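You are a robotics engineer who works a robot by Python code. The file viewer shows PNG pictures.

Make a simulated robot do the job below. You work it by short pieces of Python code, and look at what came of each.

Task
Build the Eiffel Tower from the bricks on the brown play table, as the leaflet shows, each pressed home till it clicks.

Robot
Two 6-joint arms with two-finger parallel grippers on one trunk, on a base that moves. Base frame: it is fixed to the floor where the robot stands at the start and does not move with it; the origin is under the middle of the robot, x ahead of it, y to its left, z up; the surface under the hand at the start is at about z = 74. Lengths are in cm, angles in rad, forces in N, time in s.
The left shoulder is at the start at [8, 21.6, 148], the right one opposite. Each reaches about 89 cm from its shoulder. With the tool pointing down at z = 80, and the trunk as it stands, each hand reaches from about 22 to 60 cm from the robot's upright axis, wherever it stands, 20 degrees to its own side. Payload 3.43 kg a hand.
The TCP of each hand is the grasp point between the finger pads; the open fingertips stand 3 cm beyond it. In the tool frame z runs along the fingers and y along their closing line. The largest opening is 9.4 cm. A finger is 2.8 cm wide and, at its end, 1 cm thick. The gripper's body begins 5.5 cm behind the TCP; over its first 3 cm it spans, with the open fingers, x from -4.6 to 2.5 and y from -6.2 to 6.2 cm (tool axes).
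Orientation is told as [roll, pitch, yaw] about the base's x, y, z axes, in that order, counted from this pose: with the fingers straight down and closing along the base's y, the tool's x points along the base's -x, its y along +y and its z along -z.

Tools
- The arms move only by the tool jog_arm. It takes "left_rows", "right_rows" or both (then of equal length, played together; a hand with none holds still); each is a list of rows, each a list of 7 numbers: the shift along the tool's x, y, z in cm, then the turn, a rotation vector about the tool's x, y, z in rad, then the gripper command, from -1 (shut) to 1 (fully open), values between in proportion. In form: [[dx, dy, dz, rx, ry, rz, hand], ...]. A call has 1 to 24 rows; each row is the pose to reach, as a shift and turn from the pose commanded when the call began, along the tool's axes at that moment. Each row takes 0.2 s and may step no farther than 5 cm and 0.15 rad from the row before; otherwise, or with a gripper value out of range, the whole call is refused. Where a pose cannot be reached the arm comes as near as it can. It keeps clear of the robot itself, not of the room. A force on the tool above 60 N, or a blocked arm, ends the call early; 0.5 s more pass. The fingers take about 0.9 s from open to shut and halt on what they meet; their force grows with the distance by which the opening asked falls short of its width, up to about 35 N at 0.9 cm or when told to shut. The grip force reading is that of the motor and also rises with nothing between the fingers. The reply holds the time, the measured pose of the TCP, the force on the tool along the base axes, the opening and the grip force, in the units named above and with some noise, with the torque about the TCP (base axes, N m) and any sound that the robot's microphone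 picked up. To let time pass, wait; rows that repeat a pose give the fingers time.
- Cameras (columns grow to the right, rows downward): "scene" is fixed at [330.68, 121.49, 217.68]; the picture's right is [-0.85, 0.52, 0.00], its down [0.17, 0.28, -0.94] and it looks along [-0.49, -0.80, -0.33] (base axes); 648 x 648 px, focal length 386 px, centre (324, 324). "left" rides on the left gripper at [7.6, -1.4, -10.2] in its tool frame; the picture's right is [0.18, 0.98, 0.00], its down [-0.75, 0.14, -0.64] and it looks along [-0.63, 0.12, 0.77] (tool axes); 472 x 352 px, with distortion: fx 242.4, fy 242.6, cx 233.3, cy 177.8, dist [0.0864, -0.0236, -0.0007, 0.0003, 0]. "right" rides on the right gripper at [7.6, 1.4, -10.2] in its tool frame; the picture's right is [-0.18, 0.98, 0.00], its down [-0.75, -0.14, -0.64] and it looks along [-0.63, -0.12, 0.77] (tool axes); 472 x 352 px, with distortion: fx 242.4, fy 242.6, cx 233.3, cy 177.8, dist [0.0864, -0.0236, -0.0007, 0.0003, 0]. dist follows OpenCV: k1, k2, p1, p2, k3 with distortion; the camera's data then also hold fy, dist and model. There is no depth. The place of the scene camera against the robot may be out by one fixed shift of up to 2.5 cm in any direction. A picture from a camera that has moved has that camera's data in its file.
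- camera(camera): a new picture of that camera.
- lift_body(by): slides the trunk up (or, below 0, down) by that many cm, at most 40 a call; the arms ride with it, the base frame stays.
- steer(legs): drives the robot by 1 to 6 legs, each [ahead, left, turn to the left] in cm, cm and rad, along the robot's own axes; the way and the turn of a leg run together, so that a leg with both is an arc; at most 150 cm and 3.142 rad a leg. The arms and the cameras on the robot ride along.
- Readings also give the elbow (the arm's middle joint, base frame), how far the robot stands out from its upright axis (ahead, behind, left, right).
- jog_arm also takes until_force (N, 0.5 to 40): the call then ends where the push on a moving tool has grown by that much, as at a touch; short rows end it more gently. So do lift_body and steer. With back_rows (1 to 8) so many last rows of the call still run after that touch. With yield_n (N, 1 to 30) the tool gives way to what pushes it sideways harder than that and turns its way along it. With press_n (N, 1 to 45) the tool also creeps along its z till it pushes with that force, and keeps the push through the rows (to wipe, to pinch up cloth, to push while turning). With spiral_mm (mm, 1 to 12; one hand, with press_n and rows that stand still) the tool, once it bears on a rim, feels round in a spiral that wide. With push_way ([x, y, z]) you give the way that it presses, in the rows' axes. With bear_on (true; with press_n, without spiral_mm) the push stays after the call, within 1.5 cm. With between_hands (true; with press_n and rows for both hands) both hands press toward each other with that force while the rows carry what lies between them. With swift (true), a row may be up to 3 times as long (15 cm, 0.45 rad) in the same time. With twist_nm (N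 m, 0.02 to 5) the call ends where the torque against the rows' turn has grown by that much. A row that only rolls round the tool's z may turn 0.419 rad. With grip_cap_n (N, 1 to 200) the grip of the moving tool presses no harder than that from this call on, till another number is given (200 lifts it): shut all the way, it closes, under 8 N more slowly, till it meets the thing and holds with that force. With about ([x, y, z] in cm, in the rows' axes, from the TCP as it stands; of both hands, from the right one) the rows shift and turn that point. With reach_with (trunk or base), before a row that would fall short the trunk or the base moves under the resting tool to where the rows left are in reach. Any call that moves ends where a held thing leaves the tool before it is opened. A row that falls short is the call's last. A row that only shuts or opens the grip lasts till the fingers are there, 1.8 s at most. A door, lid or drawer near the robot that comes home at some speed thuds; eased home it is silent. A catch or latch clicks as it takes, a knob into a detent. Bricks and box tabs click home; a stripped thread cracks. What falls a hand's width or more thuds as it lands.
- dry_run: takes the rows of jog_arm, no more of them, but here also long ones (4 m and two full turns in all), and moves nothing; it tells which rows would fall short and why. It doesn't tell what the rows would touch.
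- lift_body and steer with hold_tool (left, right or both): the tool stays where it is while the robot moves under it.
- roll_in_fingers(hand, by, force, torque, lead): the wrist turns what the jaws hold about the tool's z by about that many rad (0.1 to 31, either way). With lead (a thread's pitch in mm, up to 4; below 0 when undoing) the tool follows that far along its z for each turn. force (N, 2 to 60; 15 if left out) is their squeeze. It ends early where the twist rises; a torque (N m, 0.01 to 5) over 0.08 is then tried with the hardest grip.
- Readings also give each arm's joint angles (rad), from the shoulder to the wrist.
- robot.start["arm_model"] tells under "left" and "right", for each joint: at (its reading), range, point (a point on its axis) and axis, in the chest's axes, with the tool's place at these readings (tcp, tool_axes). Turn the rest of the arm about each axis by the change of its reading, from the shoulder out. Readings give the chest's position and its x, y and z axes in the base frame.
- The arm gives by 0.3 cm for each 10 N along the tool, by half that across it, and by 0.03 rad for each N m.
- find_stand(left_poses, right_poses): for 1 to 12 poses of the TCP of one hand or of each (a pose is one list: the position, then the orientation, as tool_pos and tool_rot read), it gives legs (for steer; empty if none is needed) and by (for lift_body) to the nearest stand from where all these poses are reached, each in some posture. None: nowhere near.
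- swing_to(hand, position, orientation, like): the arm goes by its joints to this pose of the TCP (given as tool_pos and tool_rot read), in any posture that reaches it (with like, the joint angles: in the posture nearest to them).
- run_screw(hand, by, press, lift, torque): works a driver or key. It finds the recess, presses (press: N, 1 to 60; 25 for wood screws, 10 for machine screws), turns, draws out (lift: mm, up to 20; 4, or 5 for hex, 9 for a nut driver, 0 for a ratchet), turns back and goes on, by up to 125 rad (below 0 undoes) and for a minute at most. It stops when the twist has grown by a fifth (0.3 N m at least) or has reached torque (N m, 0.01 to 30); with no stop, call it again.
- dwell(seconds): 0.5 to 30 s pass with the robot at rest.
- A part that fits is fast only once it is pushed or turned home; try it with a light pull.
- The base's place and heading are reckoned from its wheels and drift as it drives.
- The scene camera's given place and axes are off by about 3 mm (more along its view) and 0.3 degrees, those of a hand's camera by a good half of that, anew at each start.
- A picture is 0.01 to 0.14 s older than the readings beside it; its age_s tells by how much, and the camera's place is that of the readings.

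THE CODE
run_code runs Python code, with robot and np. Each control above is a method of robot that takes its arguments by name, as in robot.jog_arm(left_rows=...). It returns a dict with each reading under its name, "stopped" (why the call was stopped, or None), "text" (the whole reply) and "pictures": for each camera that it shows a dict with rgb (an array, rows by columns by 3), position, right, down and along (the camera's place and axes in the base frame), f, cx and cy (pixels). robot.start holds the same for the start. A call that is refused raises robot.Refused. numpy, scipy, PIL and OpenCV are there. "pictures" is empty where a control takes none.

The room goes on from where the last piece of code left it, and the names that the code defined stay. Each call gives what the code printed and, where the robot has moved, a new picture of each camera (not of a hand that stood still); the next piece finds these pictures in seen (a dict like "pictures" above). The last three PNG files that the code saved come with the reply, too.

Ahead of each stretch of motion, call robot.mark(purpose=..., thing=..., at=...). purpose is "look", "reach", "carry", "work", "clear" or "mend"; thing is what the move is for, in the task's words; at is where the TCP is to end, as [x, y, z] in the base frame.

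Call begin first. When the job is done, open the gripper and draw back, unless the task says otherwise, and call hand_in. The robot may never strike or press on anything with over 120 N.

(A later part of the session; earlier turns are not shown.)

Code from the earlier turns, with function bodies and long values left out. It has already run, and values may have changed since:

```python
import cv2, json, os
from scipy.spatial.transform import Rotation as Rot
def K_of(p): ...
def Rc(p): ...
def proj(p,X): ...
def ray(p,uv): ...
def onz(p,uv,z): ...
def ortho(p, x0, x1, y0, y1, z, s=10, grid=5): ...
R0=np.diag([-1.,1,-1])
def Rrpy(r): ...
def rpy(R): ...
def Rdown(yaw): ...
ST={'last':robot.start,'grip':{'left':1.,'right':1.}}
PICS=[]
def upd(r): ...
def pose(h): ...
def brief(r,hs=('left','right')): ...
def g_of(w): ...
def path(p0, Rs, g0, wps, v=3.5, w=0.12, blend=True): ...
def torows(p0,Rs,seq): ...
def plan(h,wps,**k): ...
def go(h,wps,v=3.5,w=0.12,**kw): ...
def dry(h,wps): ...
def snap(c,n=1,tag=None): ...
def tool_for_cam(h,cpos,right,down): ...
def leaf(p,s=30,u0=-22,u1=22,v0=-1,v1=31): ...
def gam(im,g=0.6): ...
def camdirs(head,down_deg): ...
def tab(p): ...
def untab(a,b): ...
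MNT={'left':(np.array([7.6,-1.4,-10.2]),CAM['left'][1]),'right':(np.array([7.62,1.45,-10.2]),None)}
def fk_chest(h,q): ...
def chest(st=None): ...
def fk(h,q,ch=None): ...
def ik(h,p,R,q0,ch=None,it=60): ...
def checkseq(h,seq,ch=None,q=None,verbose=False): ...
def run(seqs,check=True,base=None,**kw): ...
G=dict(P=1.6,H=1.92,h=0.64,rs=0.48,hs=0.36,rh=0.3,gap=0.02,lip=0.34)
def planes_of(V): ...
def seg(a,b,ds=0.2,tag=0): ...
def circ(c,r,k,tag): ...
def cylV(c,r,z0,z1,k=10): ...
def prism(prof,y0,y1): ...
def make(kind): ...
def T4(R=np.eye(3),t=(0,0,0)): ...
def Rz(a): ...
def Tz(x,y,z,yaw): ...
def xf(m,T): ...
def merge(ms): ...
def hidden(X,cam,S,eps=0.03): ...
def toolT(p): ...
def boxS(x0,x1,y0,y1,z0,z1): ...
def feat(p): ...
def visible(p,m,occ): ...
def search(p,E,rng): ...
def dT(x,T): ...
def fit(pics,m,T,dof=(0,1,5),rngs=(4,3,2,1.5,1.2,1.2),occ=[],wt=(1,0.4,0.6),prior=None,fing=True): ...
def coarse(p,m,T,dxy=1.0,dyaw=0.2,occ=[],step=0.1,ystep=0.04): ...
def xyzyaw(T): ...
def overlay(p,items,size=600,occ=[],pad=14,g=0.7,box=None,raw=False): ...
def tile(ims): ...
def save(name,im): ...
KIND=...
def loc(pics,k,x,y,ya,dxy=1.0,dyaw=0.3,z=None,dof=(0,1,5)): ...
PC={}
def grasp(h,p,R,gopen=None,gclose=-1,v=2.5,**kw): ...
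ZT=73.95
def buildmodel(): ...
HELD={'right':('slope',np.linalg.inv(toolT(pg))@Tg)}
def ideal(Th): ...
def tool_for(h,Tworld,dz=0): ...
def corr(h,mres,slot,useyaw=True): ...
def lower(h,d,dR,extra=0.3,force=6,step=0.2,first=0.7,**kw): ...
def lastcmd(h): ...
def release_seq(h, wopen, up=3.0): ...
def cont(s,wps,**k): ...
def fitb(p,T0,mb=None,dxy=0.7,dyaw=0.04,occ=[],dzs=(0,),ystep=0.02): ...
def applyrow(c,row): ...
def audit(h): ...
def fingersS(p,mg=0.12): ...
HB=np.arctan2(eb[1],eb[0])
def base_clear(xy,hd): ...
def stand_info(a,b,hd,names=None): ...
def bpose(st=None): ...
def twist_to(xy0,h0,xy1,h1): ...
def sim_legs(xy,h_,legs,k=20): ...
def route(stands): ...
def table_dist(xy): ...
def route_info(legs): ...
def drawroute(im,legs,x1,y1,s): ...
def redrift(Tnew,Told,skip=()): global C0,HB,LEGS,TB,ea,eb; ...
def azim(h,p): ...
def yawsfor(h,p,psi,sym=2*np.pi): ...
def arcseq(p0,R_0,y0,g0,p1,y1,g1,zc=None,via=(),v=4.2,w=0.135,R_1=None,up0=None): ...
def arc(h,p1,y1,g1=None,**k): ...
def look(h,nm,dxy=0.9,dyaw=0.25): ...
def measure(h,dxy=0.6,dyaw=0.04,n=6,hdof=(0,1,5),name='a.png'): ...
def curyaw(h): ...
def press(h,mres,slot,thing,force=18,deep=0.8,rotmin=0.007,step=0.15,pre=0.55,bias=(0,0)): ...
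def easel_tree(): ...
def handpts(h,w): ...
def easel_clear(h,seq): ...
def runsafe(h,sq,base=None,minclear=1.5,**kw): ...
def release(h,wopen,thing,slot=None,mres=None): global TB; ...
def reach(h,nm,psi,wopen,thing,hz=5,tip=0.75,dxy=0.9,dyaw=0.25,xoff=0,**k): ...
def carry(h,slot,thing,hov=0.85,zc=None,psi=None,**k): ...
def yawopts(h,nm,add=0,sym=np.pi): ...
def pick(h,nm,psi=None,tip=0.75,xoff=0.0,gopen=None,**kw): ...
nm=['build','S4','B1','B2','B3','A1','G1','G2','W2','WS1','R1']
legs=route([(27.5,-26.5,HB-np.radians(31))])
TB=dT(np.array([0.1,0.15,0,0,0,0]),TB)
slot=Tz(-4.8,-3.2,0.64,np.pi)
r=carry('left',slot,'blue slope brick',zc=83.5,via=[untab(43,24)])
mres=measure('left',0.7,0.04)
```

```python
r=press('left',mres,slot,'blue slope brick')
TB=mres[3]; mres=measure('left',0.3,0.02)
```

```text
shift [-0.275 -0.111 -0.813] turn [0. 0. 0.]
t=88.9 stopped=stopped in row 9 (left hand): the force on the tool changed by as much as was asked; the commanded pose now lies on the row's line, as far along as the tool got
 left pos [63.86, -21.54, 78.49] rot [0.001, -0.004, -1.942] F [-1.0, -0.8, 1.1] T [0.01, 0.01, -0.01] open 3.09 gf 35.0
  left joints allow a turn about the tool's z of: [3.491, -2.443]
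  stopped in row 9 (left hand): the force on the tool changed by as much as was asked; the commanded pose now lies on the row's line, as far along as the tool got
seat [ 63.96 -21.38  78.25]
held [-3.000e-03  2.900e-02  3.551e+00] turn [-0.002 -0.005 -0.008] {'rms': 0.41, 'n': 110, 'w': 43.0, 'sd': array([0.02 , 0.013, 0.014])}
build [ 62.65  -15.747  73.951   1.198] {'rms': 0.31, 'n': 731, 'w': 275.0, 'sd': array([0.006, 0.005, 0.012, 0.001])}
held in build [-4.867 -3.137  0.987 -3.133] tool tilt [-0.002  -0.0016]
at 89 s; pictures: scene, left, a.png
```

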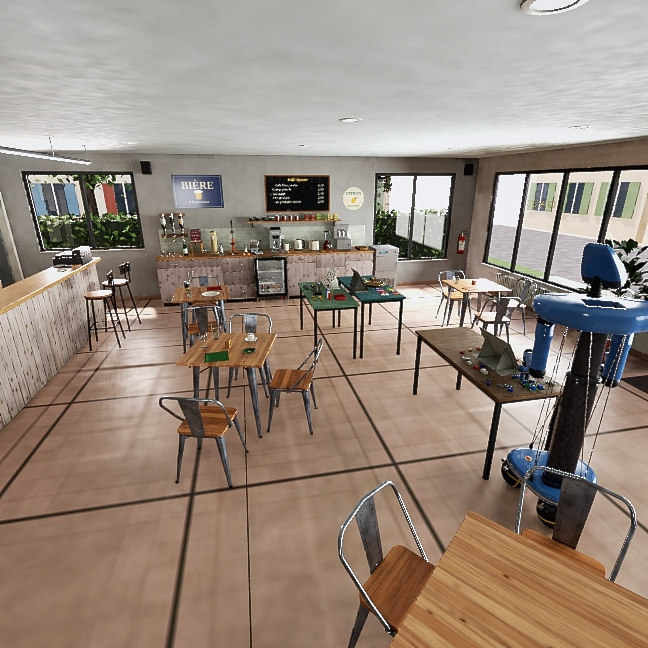

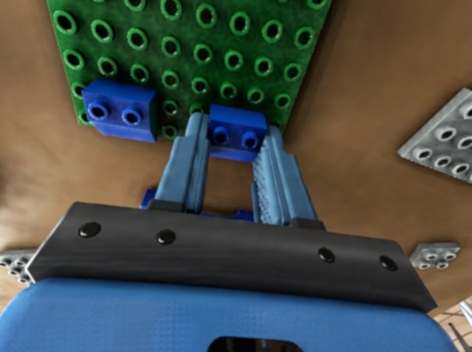

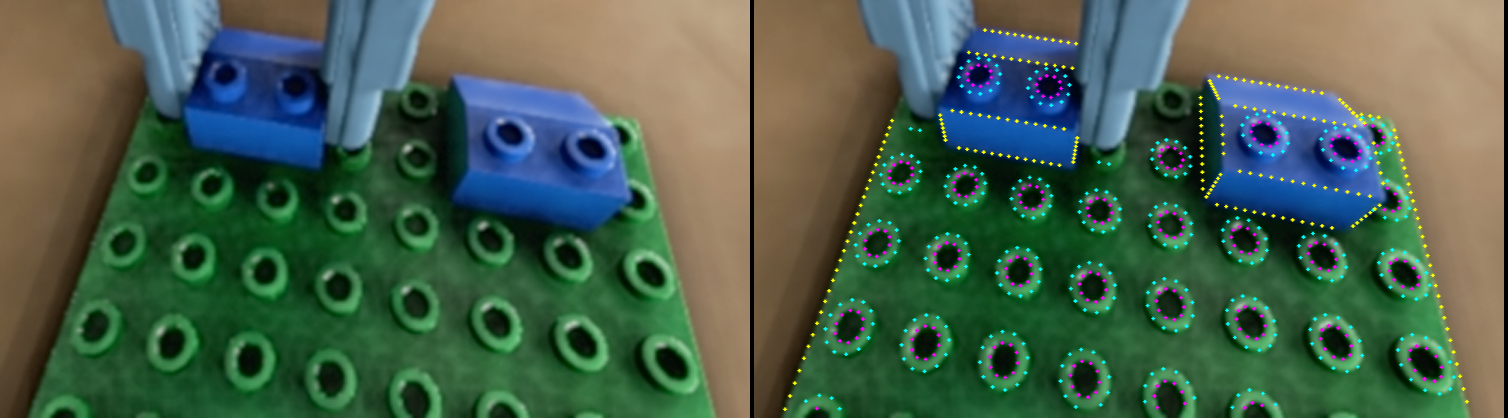

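```python
r=press('left',mres,slot,'blue slope brick',bias=tuple(-0.015*TB[:2,0]))
TB=mres[3]; mres=measure('left',0.3,0.02)
```

```text
shift [ 0.078  0.025 -0.347] turn [0. 0. 0.]
t=91.7 stopped=stopped in row 10 (left hand): the force on the tool changed by as much as was asked; the commanded pose now lies on the row's line, as far along as the tool got
 left pos [63.89, -21.41, 78.07] rot [0.001, -0.004, -1.942] F [-0.4, -0.8, 1.3] T [-0.04, -0.01, -0.02] open 3.09 gf 34.9
  left joints allow a turn about the tool's z of: [3.491, -2.443]
  heard: click
  stopped in row 10 (left hand): the force on the tool changed by as much as was asked; the commanded pose now lies on the row's line, as far along as the tool got
seat [ 63.94 -21.51  78.14]
held [-0.009  0.031  3.551] turn [-0.002 -0.005 -0.009] {'rms': 0.38, 'n': 110, 'w': 47.0, 'sd': array([0.02 , 0.013, 0.013])}
build [ 62.734 -15.615  73.951   1.196] {'rms': 0.31, 'n': 732, 'w': 275.0, 'sd': array([0.005, 0.005, 0.011, 0.001])}
held in build [-4.832 -3.219  0.578 -3.131] tool tilt [ 0.0006 -0.0012]
at 92 s; pictures: scene, left, a.png
```

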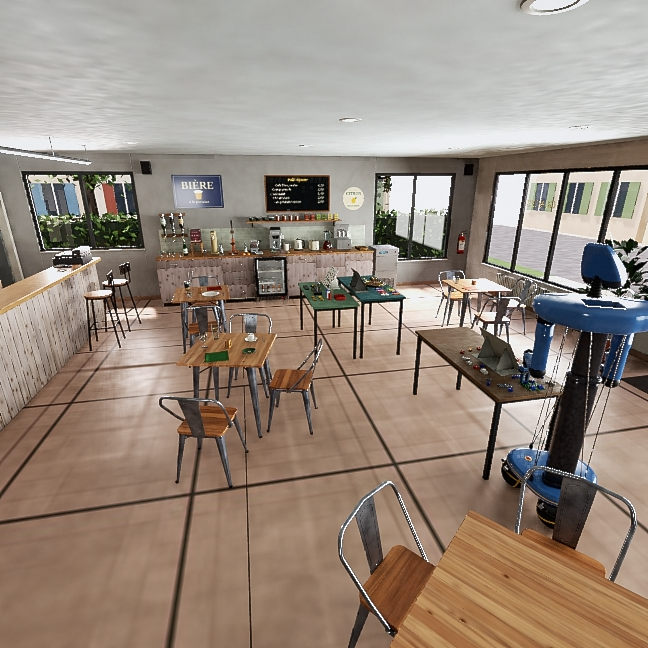

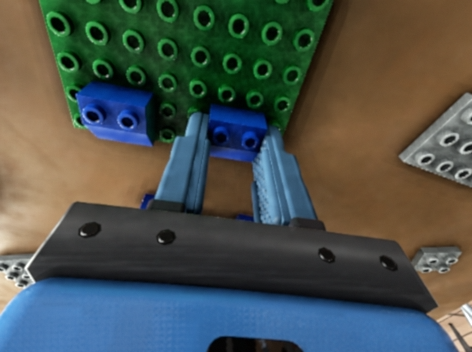

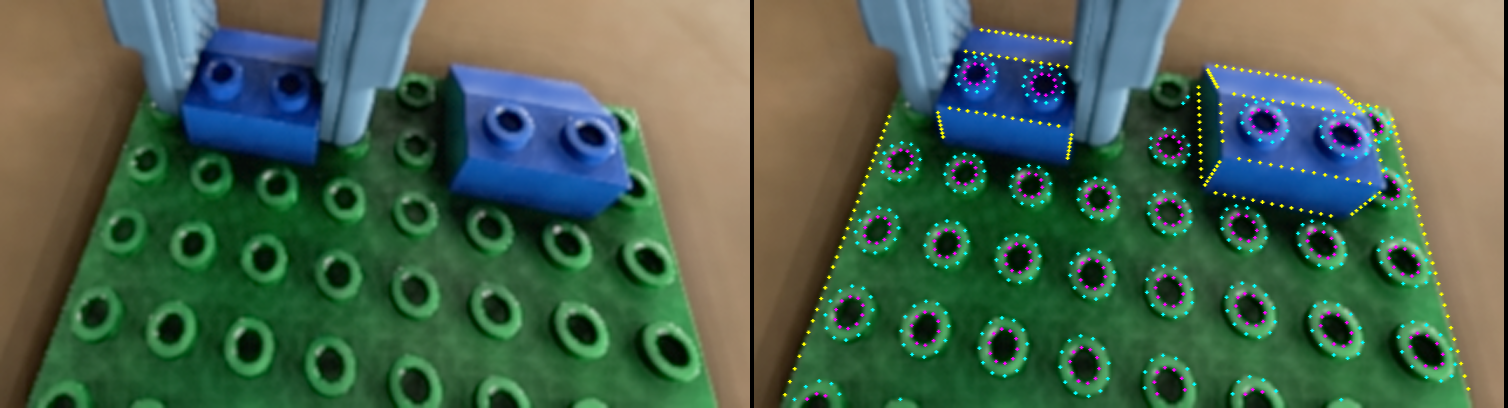

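```python
release('left',4.3,'blue slope brick',slot,mres)
G.update(hs=0.39); M={k:make(v) for k,v in KIND.items()}
def carryseq(h,slot,hov=0.85,zc=None,psi=None,**k):
    hp,hR=tool_for(h,TB@slot,hov); y1=yawsfor(h,hp,rpy(hR)[2])[0] if psi is None else psi
    print(h,'yaw',round(curyaw(h),2),round(y1,2)); return arc(h,hp,y1,zc=zc,**k)
def reachseq(h,nm,psi,wopen,hz=5,tip=0.75,xoff=0,**k):
    p=np.r_[PC[nm][1][:2,3],ZT+3+tip+hz]+Rdown(psi)[:,0]*xoff; print(h,'yaw',round(curyaw(h),2),round(psi,2))
    return arc(h,p,psi,g_of(wopen),**k)
def run2(seqs,minclear=1.5,delay=None,**kw):
    for h,d in (delay or {}).items(): seqs[h]=[(*pose(h),ST['grip'][h])]*d+seqs[h]
    for h,sq in seqs.items():
        ck=checkseq(h,sq)[:2]; ec=easel_clear(h,sq); print(h,'rows',len(sq),'ik',round(ck[0],2),ck[1],'easel',ec)
        if ck[0]>0.3 or ec[0]<minclear: raise RuntimeError('path not safe')
    if len(seqs)==2:
        n=max(len(s) for s in seqs.values()); a,b=[s+[s[-1]]*(n-len(s)) for s in seqs.values()]
        dm=min(np.linalg.norm(u[0]-v[0]) for u,v in zip(a,b)); print('hands apart',round(dm,1))
        if dm<21: raise RuntimeError('hands too near')
    r=run(seqs,**kw); brief(r,list(seqs)); return r
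PC['B3']=('b12',Tz(*untab(42.3,47.9),ZT,-0.35+np.pi/2))
print(yawopts('left','B3'))
slot=Tz(-4.0,3.2,2.56,np.pi)
sR=carryseq('right',slot,zc=86.6); sL=reachseq('left','B3',yawopts('left','B3')[0],4.8,zc=83.5,via=[untab(42,22),untab(45,38)])
robot.mark(purpose='carry',thing='blue 1x2 brick',at=(sR[-1][0]-[0,0,.85]).tolist())
r=run2({'left':sL,'right':sR})
pk=look('left','B3',1.2,0.4); os.replace('a.png','b.png')
mres=measure('right',0.7,0.04)
```

```text
t=92.5 stopped=None
 left pos [63.93, -21.37, 78.05] rot [0.001, -0.004, -1.942] F [0.2, 0.1, 0.0] T [0.01, 0.05, -0.03] open 4.27 gf 0.1
  left_mean force: [0.09, 0.22, 0.1]
  right_mean force: [-0.15, 0.21, 0.14]
  left joints allow a turn about the tool's z of: [3.491, -2.443]
[np.float64(-1.9207963267948966)]
right yaw -2.36 -1.95
left yaw -1.94 -1.92
left rows 12 ik 0.0 [1.27 0.93 0.53 2.86 0.18 2.48] easel (5.0, 4, 2)
right rows 13 ik 0.0 [0.98 0.95 0.44 2.86 0.08 2.62] easel (11.6, 12, 14)
hands apart 39.5
t=96.7 stopped=None
 left pos [66.89, -56.47, 82.68] rot [-0.005, -0.001, -1.919] F [0.1, -0.1, -0.5] T [-0.02, 0.01, 0.03] open 4.75 gf 0.1
 right pos [58.53, -18.05, 81.2] rot [0.006, 0.001, -1.945] F [0.4, 0.8, 0.6] T [0.01, -0.05, -0.02] open 3.04 gf 35.3
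  left joints allow a turn about the tool's z of: [2.967, -2.967]
  right joints allow a turn about the tool's z of: [2.618, -3.316]
B3 [ 66.695 -56.313  73.95    1.187] {'rms': 0.39, 'n': 119, 'w': 47.0, 'sd': array([0.016, 0.015, 0.016])} moved [-0.07  0.32  0.   -0.03]
held [-0.21  -0.081  3.809] turn [-0.002  0.003 -0.001] {'rms': 0.36, 'n': 83, 'w': 32.0, 'sd': array([0.025, 0.016, 0.016])}
build [ 62.503 -15.442  73.847   1.196] {'rms': 0.3, 'n': 906, 'w': 362.0, 'sd': array([0.005, 0.007, 0.015, 0.001])}
held in build [-4.196  3.089  3.503  3.141] tool tilt [0.004  0.0019]
at 97 s; pictures: scene, right, left, b.png, a.png
```

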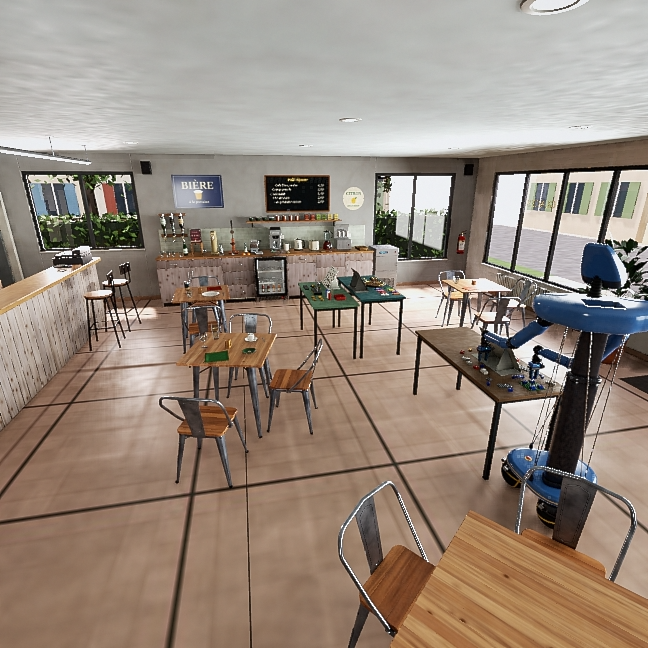

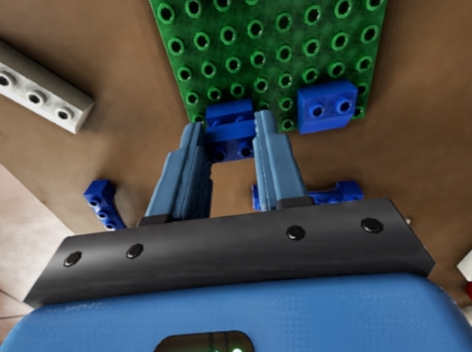

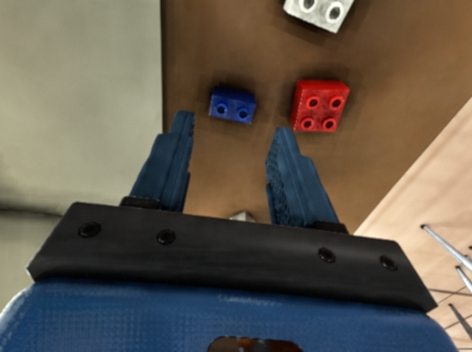

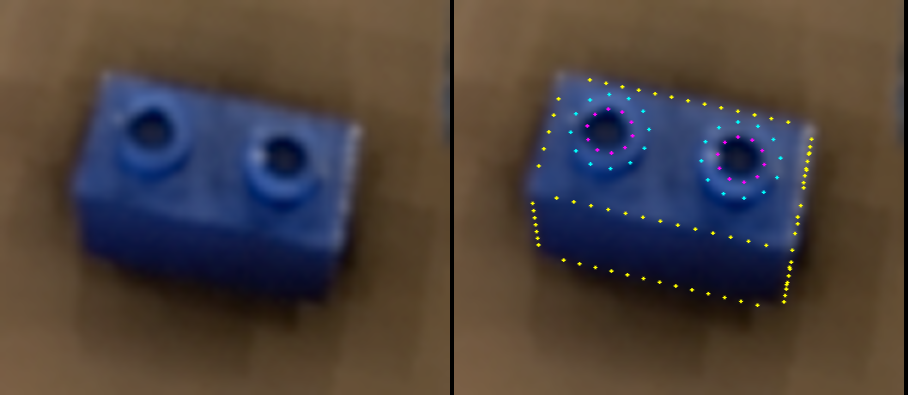

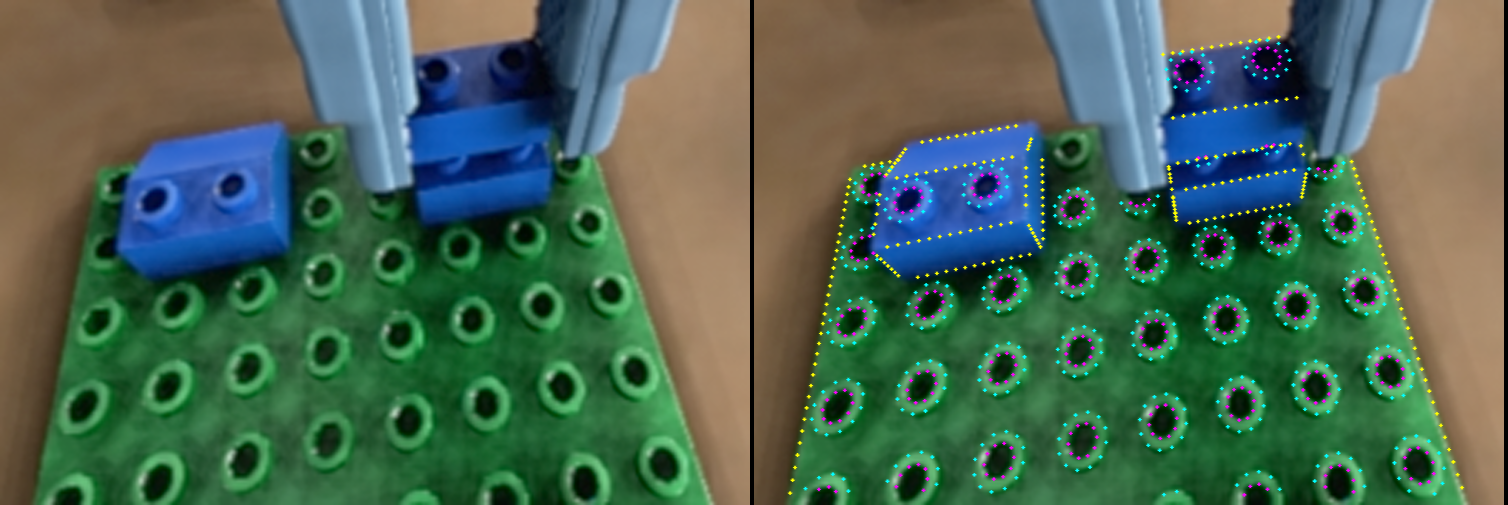

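```python
def inhand_multi(h,pics,dof=(0,1,2,5),prior=None):
    # all pictures of one grip, seen from the tool (z up)
    k,Th=HELD[h]; F=T4(R0); qs=[]
    for p in pics:
        q=dict(p); Rcam=R0@MNT[h][1]; q['position']=R0@MNT[h][0]; q['right'],q['down'],q['along']=Rcam.T; qs.append(q)
    T,info=fit(qs,M[k],F@Th,dof=dof,rngs=(2,1.5,1.2,1.2),prior=prior); T=np.linalg.inv(F)@T
    print('in hand',T[:3,3].round(3),'turn',Rot.from_matrix(T[:3,:3]@ideal(T)[:3,:3].T).as_rotvec().round(3),info); return T,qs
pics=[p for p in PICS if p['cam']=='right' and abs(p['state']['right_opening']-3.04)<0.011]+[snap('right',6)]
print([p['tag'] for p in pics])
T1,qs=inhand_multi('right',pics); T2,qs=inhand_multi('right',pics,(0,1,2,4,5)); T3,qs=inhand_multi('right',pics,(0,1,5))
save('a.png',tile([overlay(qs[-1],[(M['b12'],T4(R0)@T_)],500,pad=8) for T_ in(T1,T2,T3)]))
```

```text
['gripped', 'E1 right', 'hover', None]
in hand [-0.445 -0.131  4.21 ] turn [-0.002  0.003  0.003] {'rms': 0.35, 'n': 332, 'w': 132.0, 'sd': array([0.05 , 0.016, 0.081, 0.009])}
in hand [-0.402 -0.135  4.247] turn [-0.002  0.04   0.003] {'rms': 0.24, 'n': 332, 'w': 167.0, 'sd': array([0.044, 0.016, 0.075, 0.008, 0.008])}
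in hand [-0.209 -0.078  3.809] turn [-0.002  0.003  0.001] {'rms': 0.41, 'n': 332, 'w': 114.0, 'sd': array([0.007, 0.013, 0.009])}
at 97 s; pictures: a.png
```

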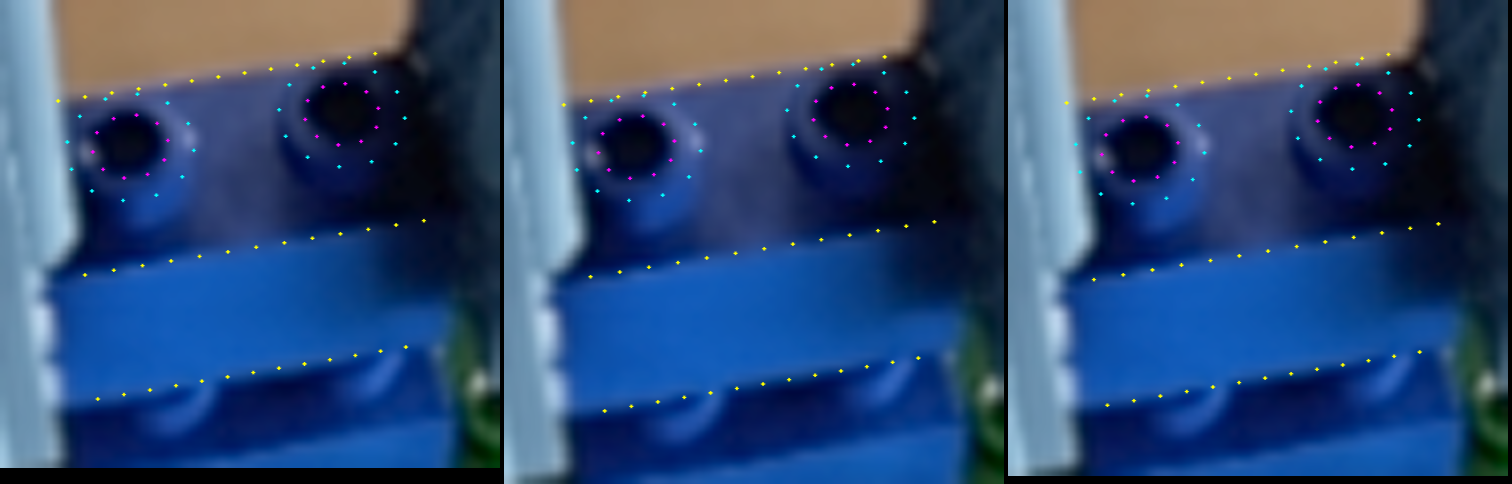

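```python
robot.mark(purpose='reach',thing='blue 1x2 brick',at=[*PC['B3'][1][:2,3],77.7])
pgL=pick('left','B3')
T4_,qs=inhand_multi('right',pics,(0,1,4,5))
for dof in((0,1,5),(0,1,4,5),(0,1,2,4,5)): inhand_multi('left',[pgL],dof)
```

```text
t=99.0 stopped=None
 left pos [66.53, -56.64, 77.71] rot [0.005, 0.005, -1.951] F [-1.1, -0.4, 0.6] T [0.01, 0.01, -0.02] open 3.05 gf 35.7
  left_mean force: [-0.02, 0.02, 0.05]
  right_mean force: [-0.01, 0.06, 0.1]
  left joints allow a turn about the tool's z of: [2.967, -2.967]
in hand [0.245 0.015 3.723] turn [ 0.002 -0.005  0.001] {'rms': 0.32, 'n': 83, 'w': 29.0, 'sd': array([0.028, 0.017, 0.017])} 
 z free [0.271 0.014 3.68 ] {'rms': 0.32, 'n': 83, 'w': 29.0, 'sd': array([0.032, 0.091, 0.153, 0.018])}
in hand [-0.177 -0.078  3.809] turn [-0.002  0.021  0.001] {'rms': 0.38, 'n': 332, 'w': 123.0, 'sd': array([0.015, 0.013, 0.008, 0.009])}
in hand [0.245 0.018 3.723] turn [ 0.002 -0.005  0.001] {'rms': 0.31, 'n': 83, 'w': 30.0, 'sd': array([0.013, 0.029, 0.017])}
in hand [0.263 0.02  3.723] turn [0.002 0.006 0.003] {'rms': 0.3, 'n': 83, 'w': 31.0, 'sd': array([0.028, 0.029, 0.016, 0.017])}
in hand [0.274 0.016 3.705] turn [0.002 0.006 0.005] {'rms': 0.3, 'n': 83, 'w': 31.0, 'sd': array([0.089, 0.035, 0.162, 0.017, 0.017])}
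at 99 s; pictures: scene, left, b.png
```

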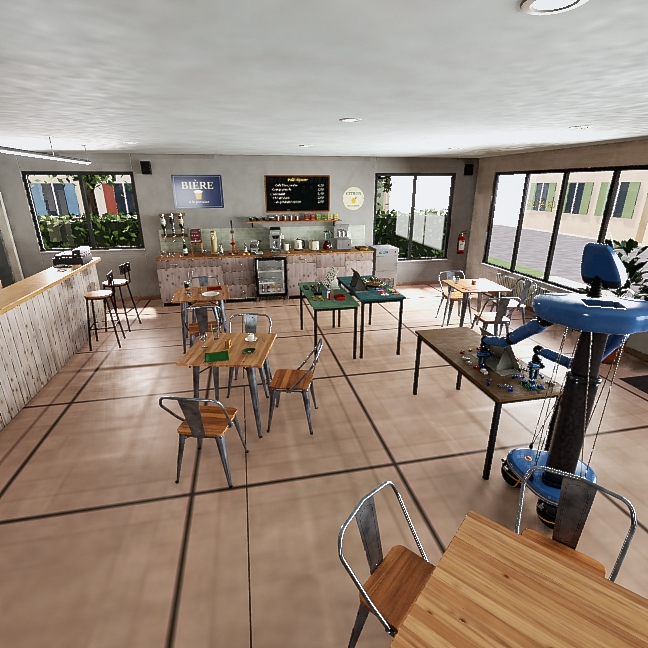

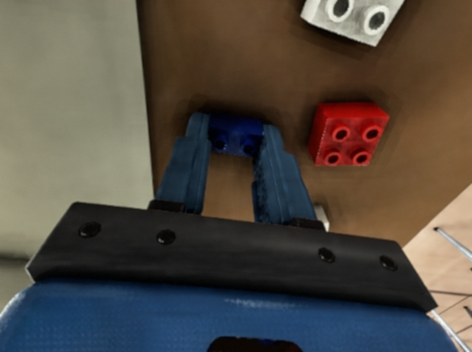

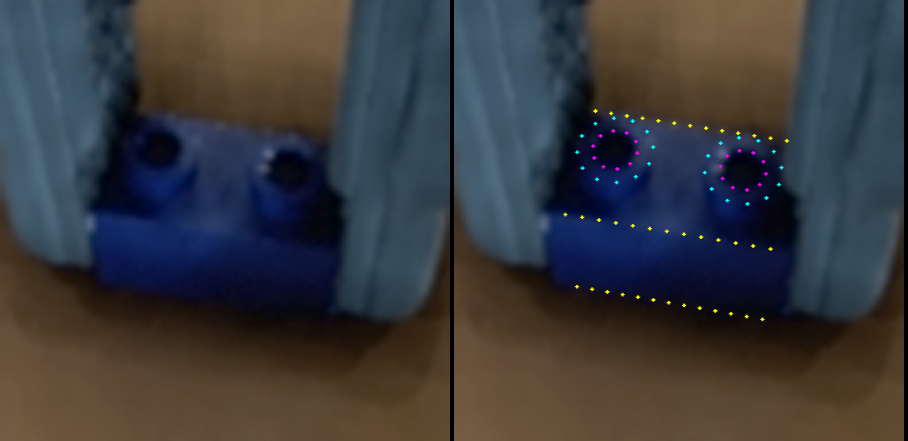

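```python
def setz(h,z):
    # slide the held piece along the camera's ray to this depth in the tool
    k,Th=HELD[h]; c=MNT[h][0]; top=Th[:3,3]+Th[:3,2]*M[k]['top']*0.7
    d=(top-c)/(top-c)[2]*(z-Th[2,3]); Th=Th.copy(); Th[:3,3]+=d; HELD[h]=(k,Th)
HELD['right']=('b12',T4_); setz('right',3.9)
TB=mres[3]; mres=measure('right',0.3,0.02)
r=press('right',mres,slot,'blue 1x2 brick',force=14)
TB=mres[3]; mres=measure('right',0.3,0.02)
```

```text
held [-0.233 -0.098  3.9  ] turn [-0.002  0.021  0.003] {'rms': 0.28, 'n': 83, 'w': 37.0, 'sd': array([0.025, 0.015, 0.015])}
build [ 62.501 -15.452  73.854   1.196] {'rms': 0.3, 'n': 902, 'w': 363.0, 'sd': array([0.005, 0.007, 0.014, 0.001])}
held in build [-4.218  3.112  3.372  3.137] tool tilt [0.0041 0.0022]
shift [-0.002  0.235 -0.812] turn [0. 0. 0.]
t=101.9 stopped=stopped in row 11 (right hand): the force on the tool changed by as much as was asked; the commanded pose now lies on the row's line, as far along as the tool got
 right pos [58.46, -17.98, 80.4] rot [-0.001, -0.004, -1.947] F [-0.3, -0.8, 1.2] T [-0.03, 0.03, -0.01] open 3.04 gf 34.6
  right joints allow a turn about the tool's z of: [2.618, -3.316]
  heard: click
  stopped in row 11 (right hand): the force on the tool changed by as much as was asked; the commanded pose now lies on the row's line, as far along as the tool got
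seat [ 58.52 -17.82  80.35]
held [-0.223 -0.093  3.9  ] turn [-0.002  0.021  0.007] {'rms': 0.33, 'n': 83, 'w': 27.0, 'sd': array([0.025, 0.017, 0.019])}
build [ 62.556 -15.533  74.022   1.193] {'rms': 0.29, 'n': 879, 'w': 345.0, 'sd': array([0.004, 0.007, 0.013, 0.001])}
held in build [-3.994  3.2    2.505  3.136] tool tilt [ 0.0004 -0.0036]
at 102 s; pictures: scene, right, a.png
```

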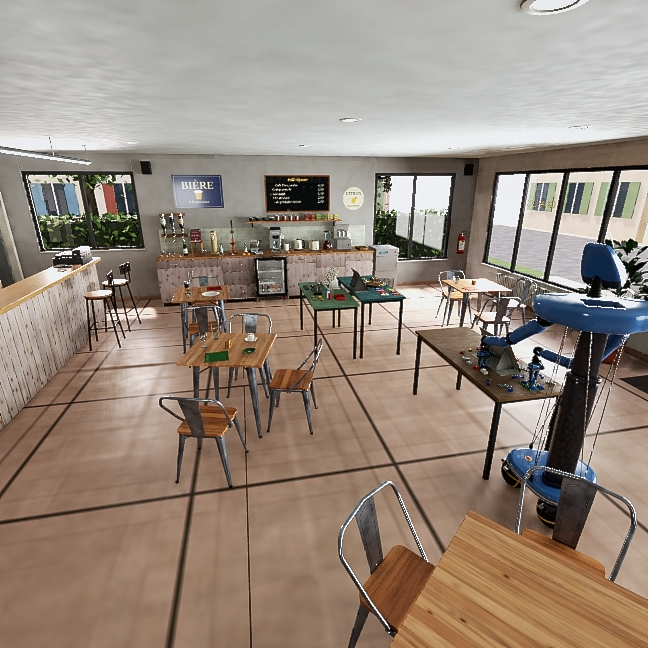

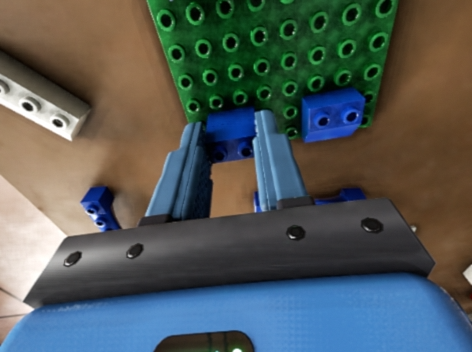

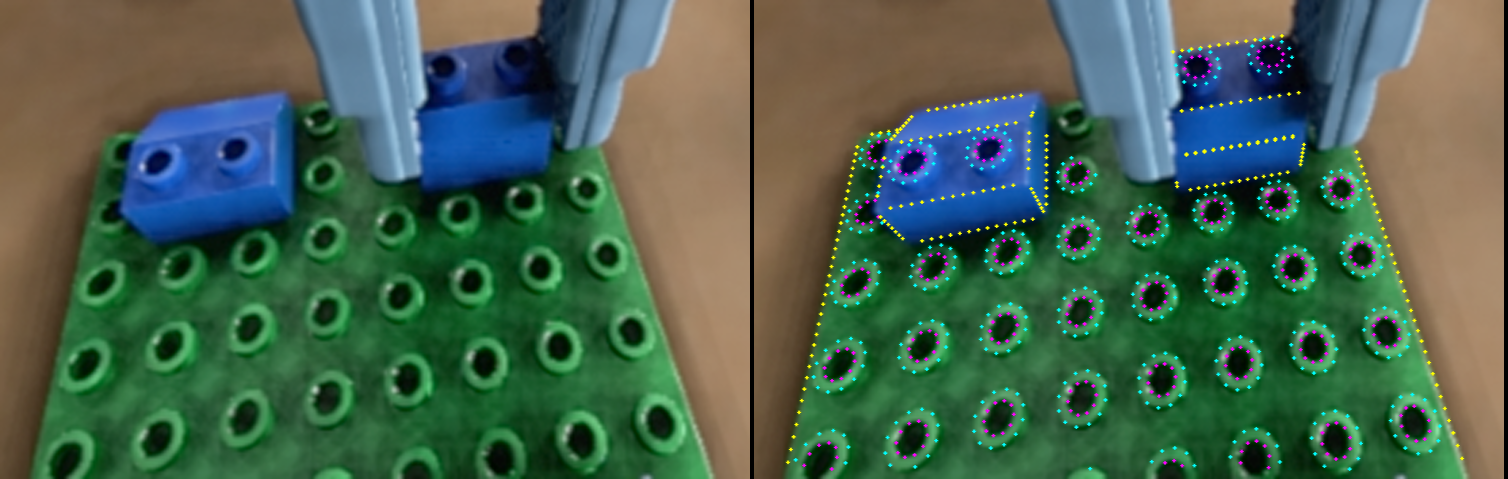

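```python
release('right',4.3,'blue 1x2 brick',slot,mres)
def armpts(h,q,g):
    p,R,pts=fk(h,q); S=handpts(h,(g+1)*4.7)
    X=np.r_[S[:,:3]@R.T+p,[pts[5]+(pts[3]-pts[5])*t for t in np.linspace(0,1,9)],[pts[3]+(pts[1]-pts[3])*t for t in np.linspace(0,1,9)]]
    return X,np.r_[S[:,3],np.full(9,4.5),np.full(9,5.2)]
def armgap(seqs):
    n=max(len(s) for s in seqs.values()); q={h:np.array(ST['last'][h+'_joint angles']) for h in('left','right')}; best=(99,)
    for i in range(n):
        A_={}
        for h in q:
            g=ST['grip'][h]
            if h in seqs: p,R,g=seqs[h][min(i,len(seqs[h])-1)]; q[h]=ik(h,p,R,q[h])[0]
            A_[h]=armpts(h,q[h],g)
        D=np.linalg.norm(A_['left'][0][:,None]-A_['right'][0][None],axis=2)-A_['left'][1][:,None]-A_['right'][1][None]
        if D.min()<best[0]: best=(round(float(D.min()),1),i,np.unravel_index(D.argmin(),D.shape))
    return best
psi=yawopts('right','B1')[0]
sR=reachseq('right','B1',psi,4.8,hz=4.5,zc=84.5)
pL,RL=pose('left'); sL=arc('left',np.r_[untab(45,45),85],curyaw('left'),zc=85)
print(armgap({'right':sR}),armgap({'right':sR,'left':sL}),checkseq('right',sR))
print(robot.dry_run(right_rows=torows(*pose('right'),sR+[(sR[-1][0]-[0,0,4.5],)+sR[-1][1:]]))['text'])
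print(tab(PC['B1'][1][:3,3]),tab(ST['last']['left_elbow']),ST['last']['left_elbow'])
```

```text
t=102.6 stopped=None
 right pos [58.59, -17.78, 80.22] rot [-0.001, -0.002, -1.947] F [-0.4, 0.2, 0.8] T [-0.01, 0.0, -0.03] open 4.34 gf 0.1
  left_mean force: [0.19, -0.18, 0.57]
  right_mean force: [0.05, -0.54, 0.4]
  right joints allow a turn about the tool's z of: [2.618, -3.316]
right yaw -1.95 -2.12
(1.6, 5, (np.int64(71), np.int64(60))) (-4.8, 5, (np.int64(70), np.int64(60))) (np.float64(0.0009664003174559198), array([0.52, 1.48, 0.86, 2.86, 0.27, 1.99]), array([-1.35152244e+00,  6.15694879e-01,  0.00000000e+00,  8.92240732e-01,
        1.16400909e-04, -1.50784684e+00,  1.01427295e+00]))
right hand would fall short: row 3, 4, 5, 6, 7, 8, 9 (row 3: the arm would meet the robot's body; short by 2.4 cm and 0.017 rad; no clear posture reaches the last pose from here; it does with the base -14.1 cm ahead and 14.1 to the left; with reach_with the robot looks for a place from which the rows are in reach)
[44.98813568  7.89130139] [41.92139591 18.72108967] [76.43, -29.1, 111.16]
at 103 s; pictures: scene, right
```

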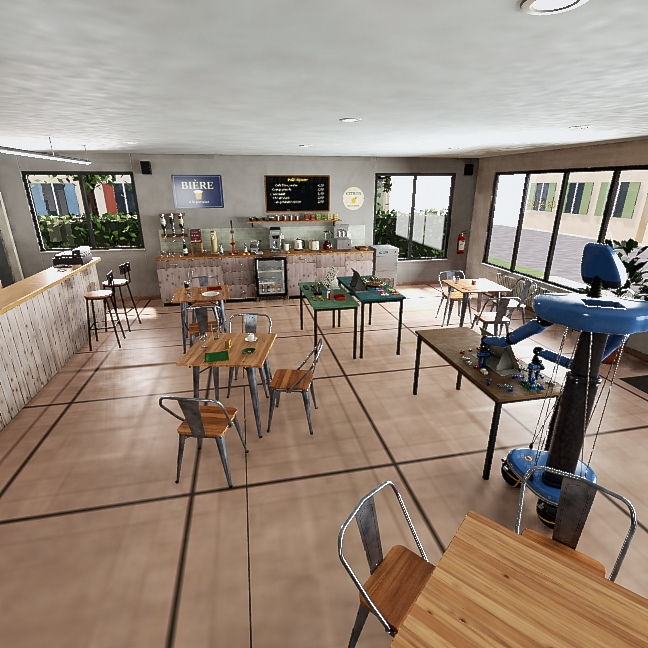

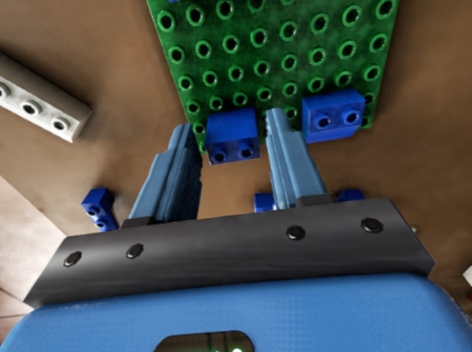

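```python
def rf2w(x,y,z):
    xy,h_=bpose(); return np.r_[xy+Rz(h_)[:2,:2]@[x,y],z]
slot=Tz(-4.0,-3.2,2.56,np.pi)
sR=arc('right',rf2w(48,-21,85),bpose()[1]-0.08,g_of(3.6),zc=85)
sL=carryseq('left',slot,zc=85,via=[untab(45,38),untab(42,21)])
print(armgap({'right':sR,'left':sL}))
robot.mark(purpose='carry',thing='blue 1x2 brick',at=(sL[-1][0]-[0,0,.85]).tolist())
r=run2({'left':sL,'right':sR})
mres=measure('left',0.7,0.04)
```

```text
left yaw -1.95 -5.09
(12.3, 0, (np.int64(70), np.int64(61)))
left rows 26 ik 0.0 [1.27 0.91 0.46 2.86 0.13 0.4 ] easel (4.2, 3, 2)
right rows 11 ik 0.0 [0.97 1.25 0.81 2.86 0.15 2.62] easel (11.9, 0, 13)
hands apart 39.7
t=108.7 stopped=None
 left pos [64.25, -19.98, 80.88] rot [0.001, 0.0, 1.193] F [0.0, -0.3, -0.1] T [0.03, -0.01, 0.01] open 3.05 gf 34.6
 right pos [27.58, 3.8, 84.91] rot [-0.002, -0.002, -2.536] F [0.2, -0.9, -0.1] T [0.05, 0.0, 0.01] open 3.64 gf 0.0
  left joints allow a turn about the tool's z of: [0.349, -5.585]
  right joints allow a turn about the tool's z of: [2.793, -2.967]
held [0.239 0.034 3.723] turn [ 0.002 -0.005 -0.007] {'rms': 0.34, 'n': 83, 'w': 35.0, 'sd': array([0.026, 0.014, 0.015])}
build [ 63.042 -15.29   73.933   1.196] {'rms': 0.36, 'n': 758, 'w': 297.0, 'sd': array([0.008, 0.011, 0.02 , 0.001])}
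held in build [-4.091 -2.876  3.224 -3.136] tool tilt [-0.0017  0.0011]
at 109 s; pictures: scene, right, left, a.png
```

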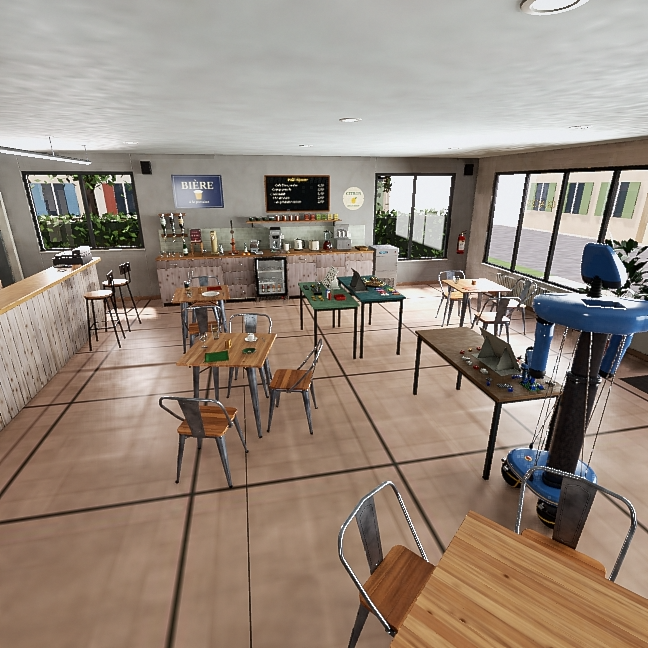

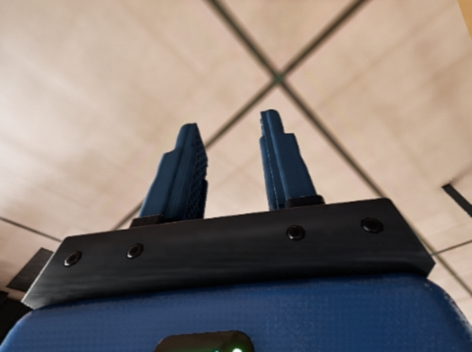

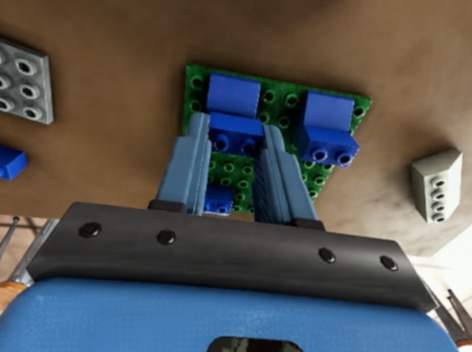

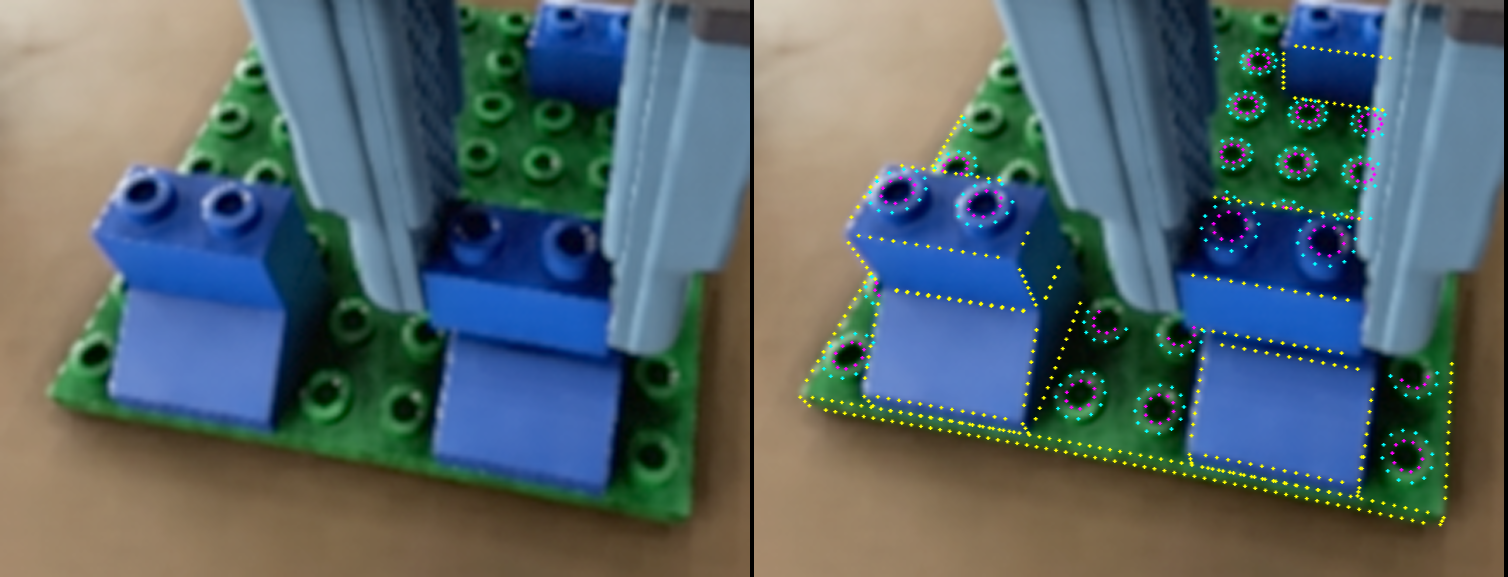

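```python
SYM=dict(slope=1,ws=1,b12=2,arch=2,p36=2,b24=2,p44=4,b22=4,round=4,p22=4)
def bestslot(h,slot):
    k=SYM[HELD[h][0]]; best=None
    for i in range(k):
        s=slot@Tz(0,0,0,2*np.pi*i/k); hp,hR=tool_for(h,TB@s)
        for y in yawsfor(h,hp,rpy(hR)[2]):
            if best is None or abs(y-curyaw(h))<best[0]: best=(abs(y-curyaw(h)),s,y)
    print('turn by %.2f to %.2f'%(best[0],best[2])); return best[1]
r=press('left',mres,slot,'blue 1x2 brick',force=14)
TB=mres[3]; mres=measure('left',0.3,0.02)
```

```text
shift [ 0.335 -0.034 -0.664] turn [0. 0. 0.]
t=111.0 stopped=stopped in row 9 (left hand): the force on the tool changed by as much as was asked; the commanded pose now lies on the row's line, as far along as the tool got
 left pos [64.39, -20.17, 80.7] rot [0.001, 0.002, 1.194] F [-0.7, -1.1, 0.2] T [0.01, 0.03, -0.01] open 3.05 gf 34.7
  left joints allow a turn about the tool's z of: [0.349, -5.585]
  stopped in row 9 (left hand): the force on the tool changed by as much as was asked; the commanded pose now lies on the row's line, as far along as the tool got
seat [ 64.58 -20.01  80.22]
held [0.222 0.026 3.723] turn [ 0.002 -0.005 -0.002] {'rms': 0.31, 'n': 83, 'w': 36.0, 'sd': array([0.027, 0.014, 0.015])}
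build [ 62.89  -15.364  74.057   1.197] {'rms': 0.38, 'n': 747, 'w': 284.0, 'sd': array([0.008, 0.011, 0.02 , 0.001])}
held in build [-4.149 -3.129  2.958 -3.141] tool tilt [-0.0019  0.0013]
at 111 s; pictures: scene, a.png
```

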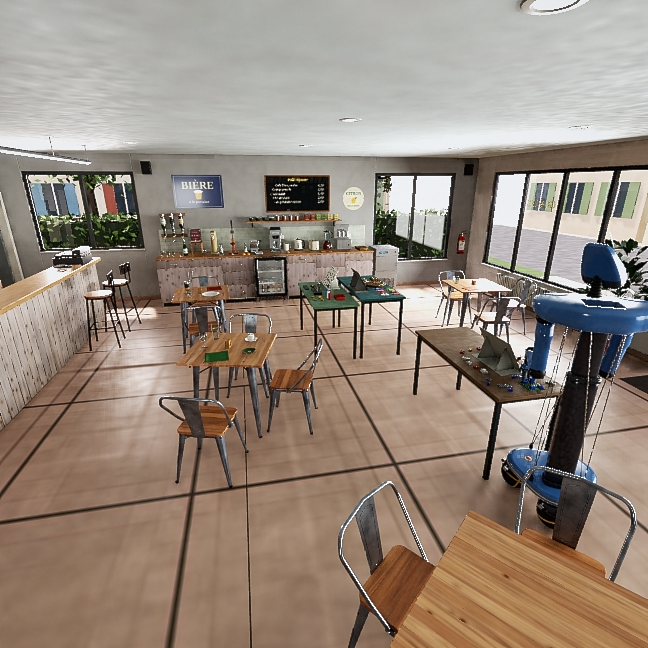

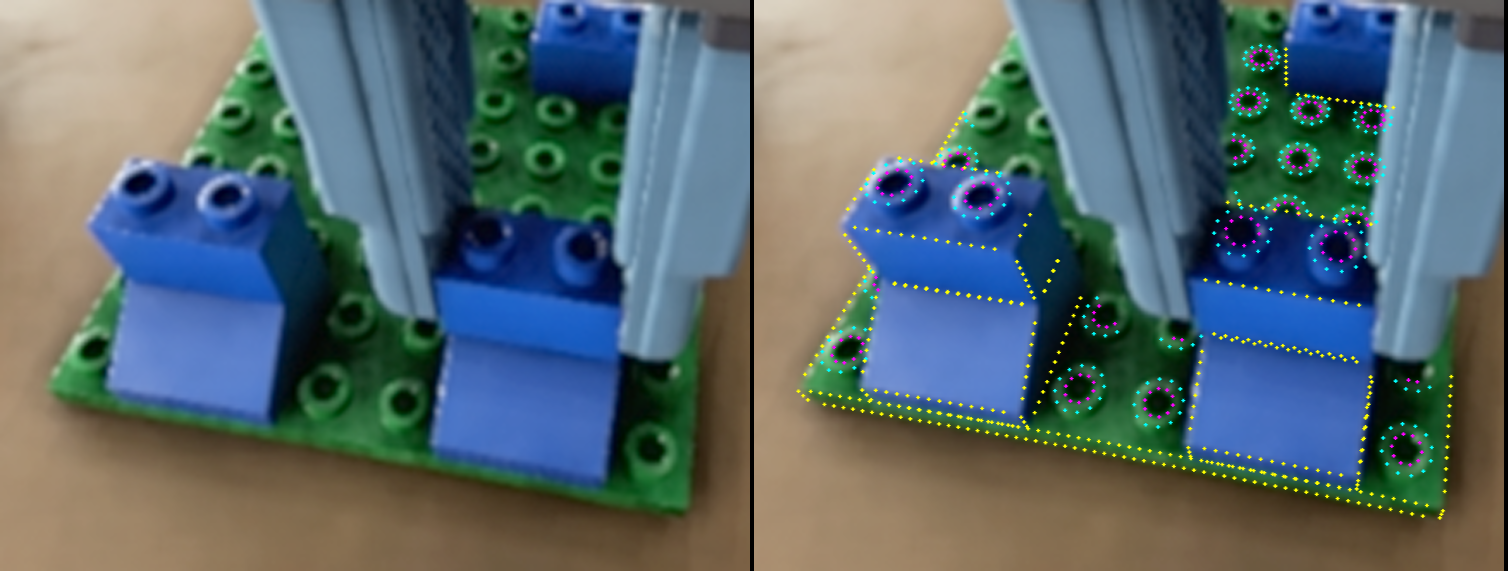

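```python
def clicked(r): return 'click' in str(r.get('heard',''))
r=press('left',mres,slot,'blue 1x2 brick',force=14)
TB=mres[3]; mres=measure('left',0.3,0.02)
```

```text
shift [ 0.121  0.113 -0.398] turn [0. 0. 0.]
t=113.6 stopped=stopped in row 10 (left hand): the force on the tool changed by as much as was asked; the commanded pose now lies on the row's line, as far along as the tool got
 left pos [64.67, -20.01, 80.29] rot [0.003, 0.002, 1.194] F [-0.4, -0.9, 0.7] T [-0.02, 0.01, 0.02] open 3.05 gf 34.8
  left joints allow a turn about the tool's z of: [0.349, -5.585]
  heard: click
  stopped in row 10 (left hand): the force on the tool changed by as much as was asked; the commanded pose now lies on the row's line, as far along as the tool got
seat [ 64.51 -20.06  80.3 ]
held [0.228 0.028 3.723] turn [ 0.002 -0.005 -0.002] {'rms': 0.34, 'n': 83, 'w': 32.0, 'sd': array([0.027, 0.015, 0.016])}
build [ 62.959 -15.346  74.01    1.202] {'rms': 0.37, 'n': 744, 'w': 296.0, 'sd': array([0.008, 0.01 , 0.019, 0.001])}
held in build [-3.993 -3.162  2.558  3.139] tool tilt [-0.0007  0.0039]
at 114 s; pictures: scene, left, a.png
```

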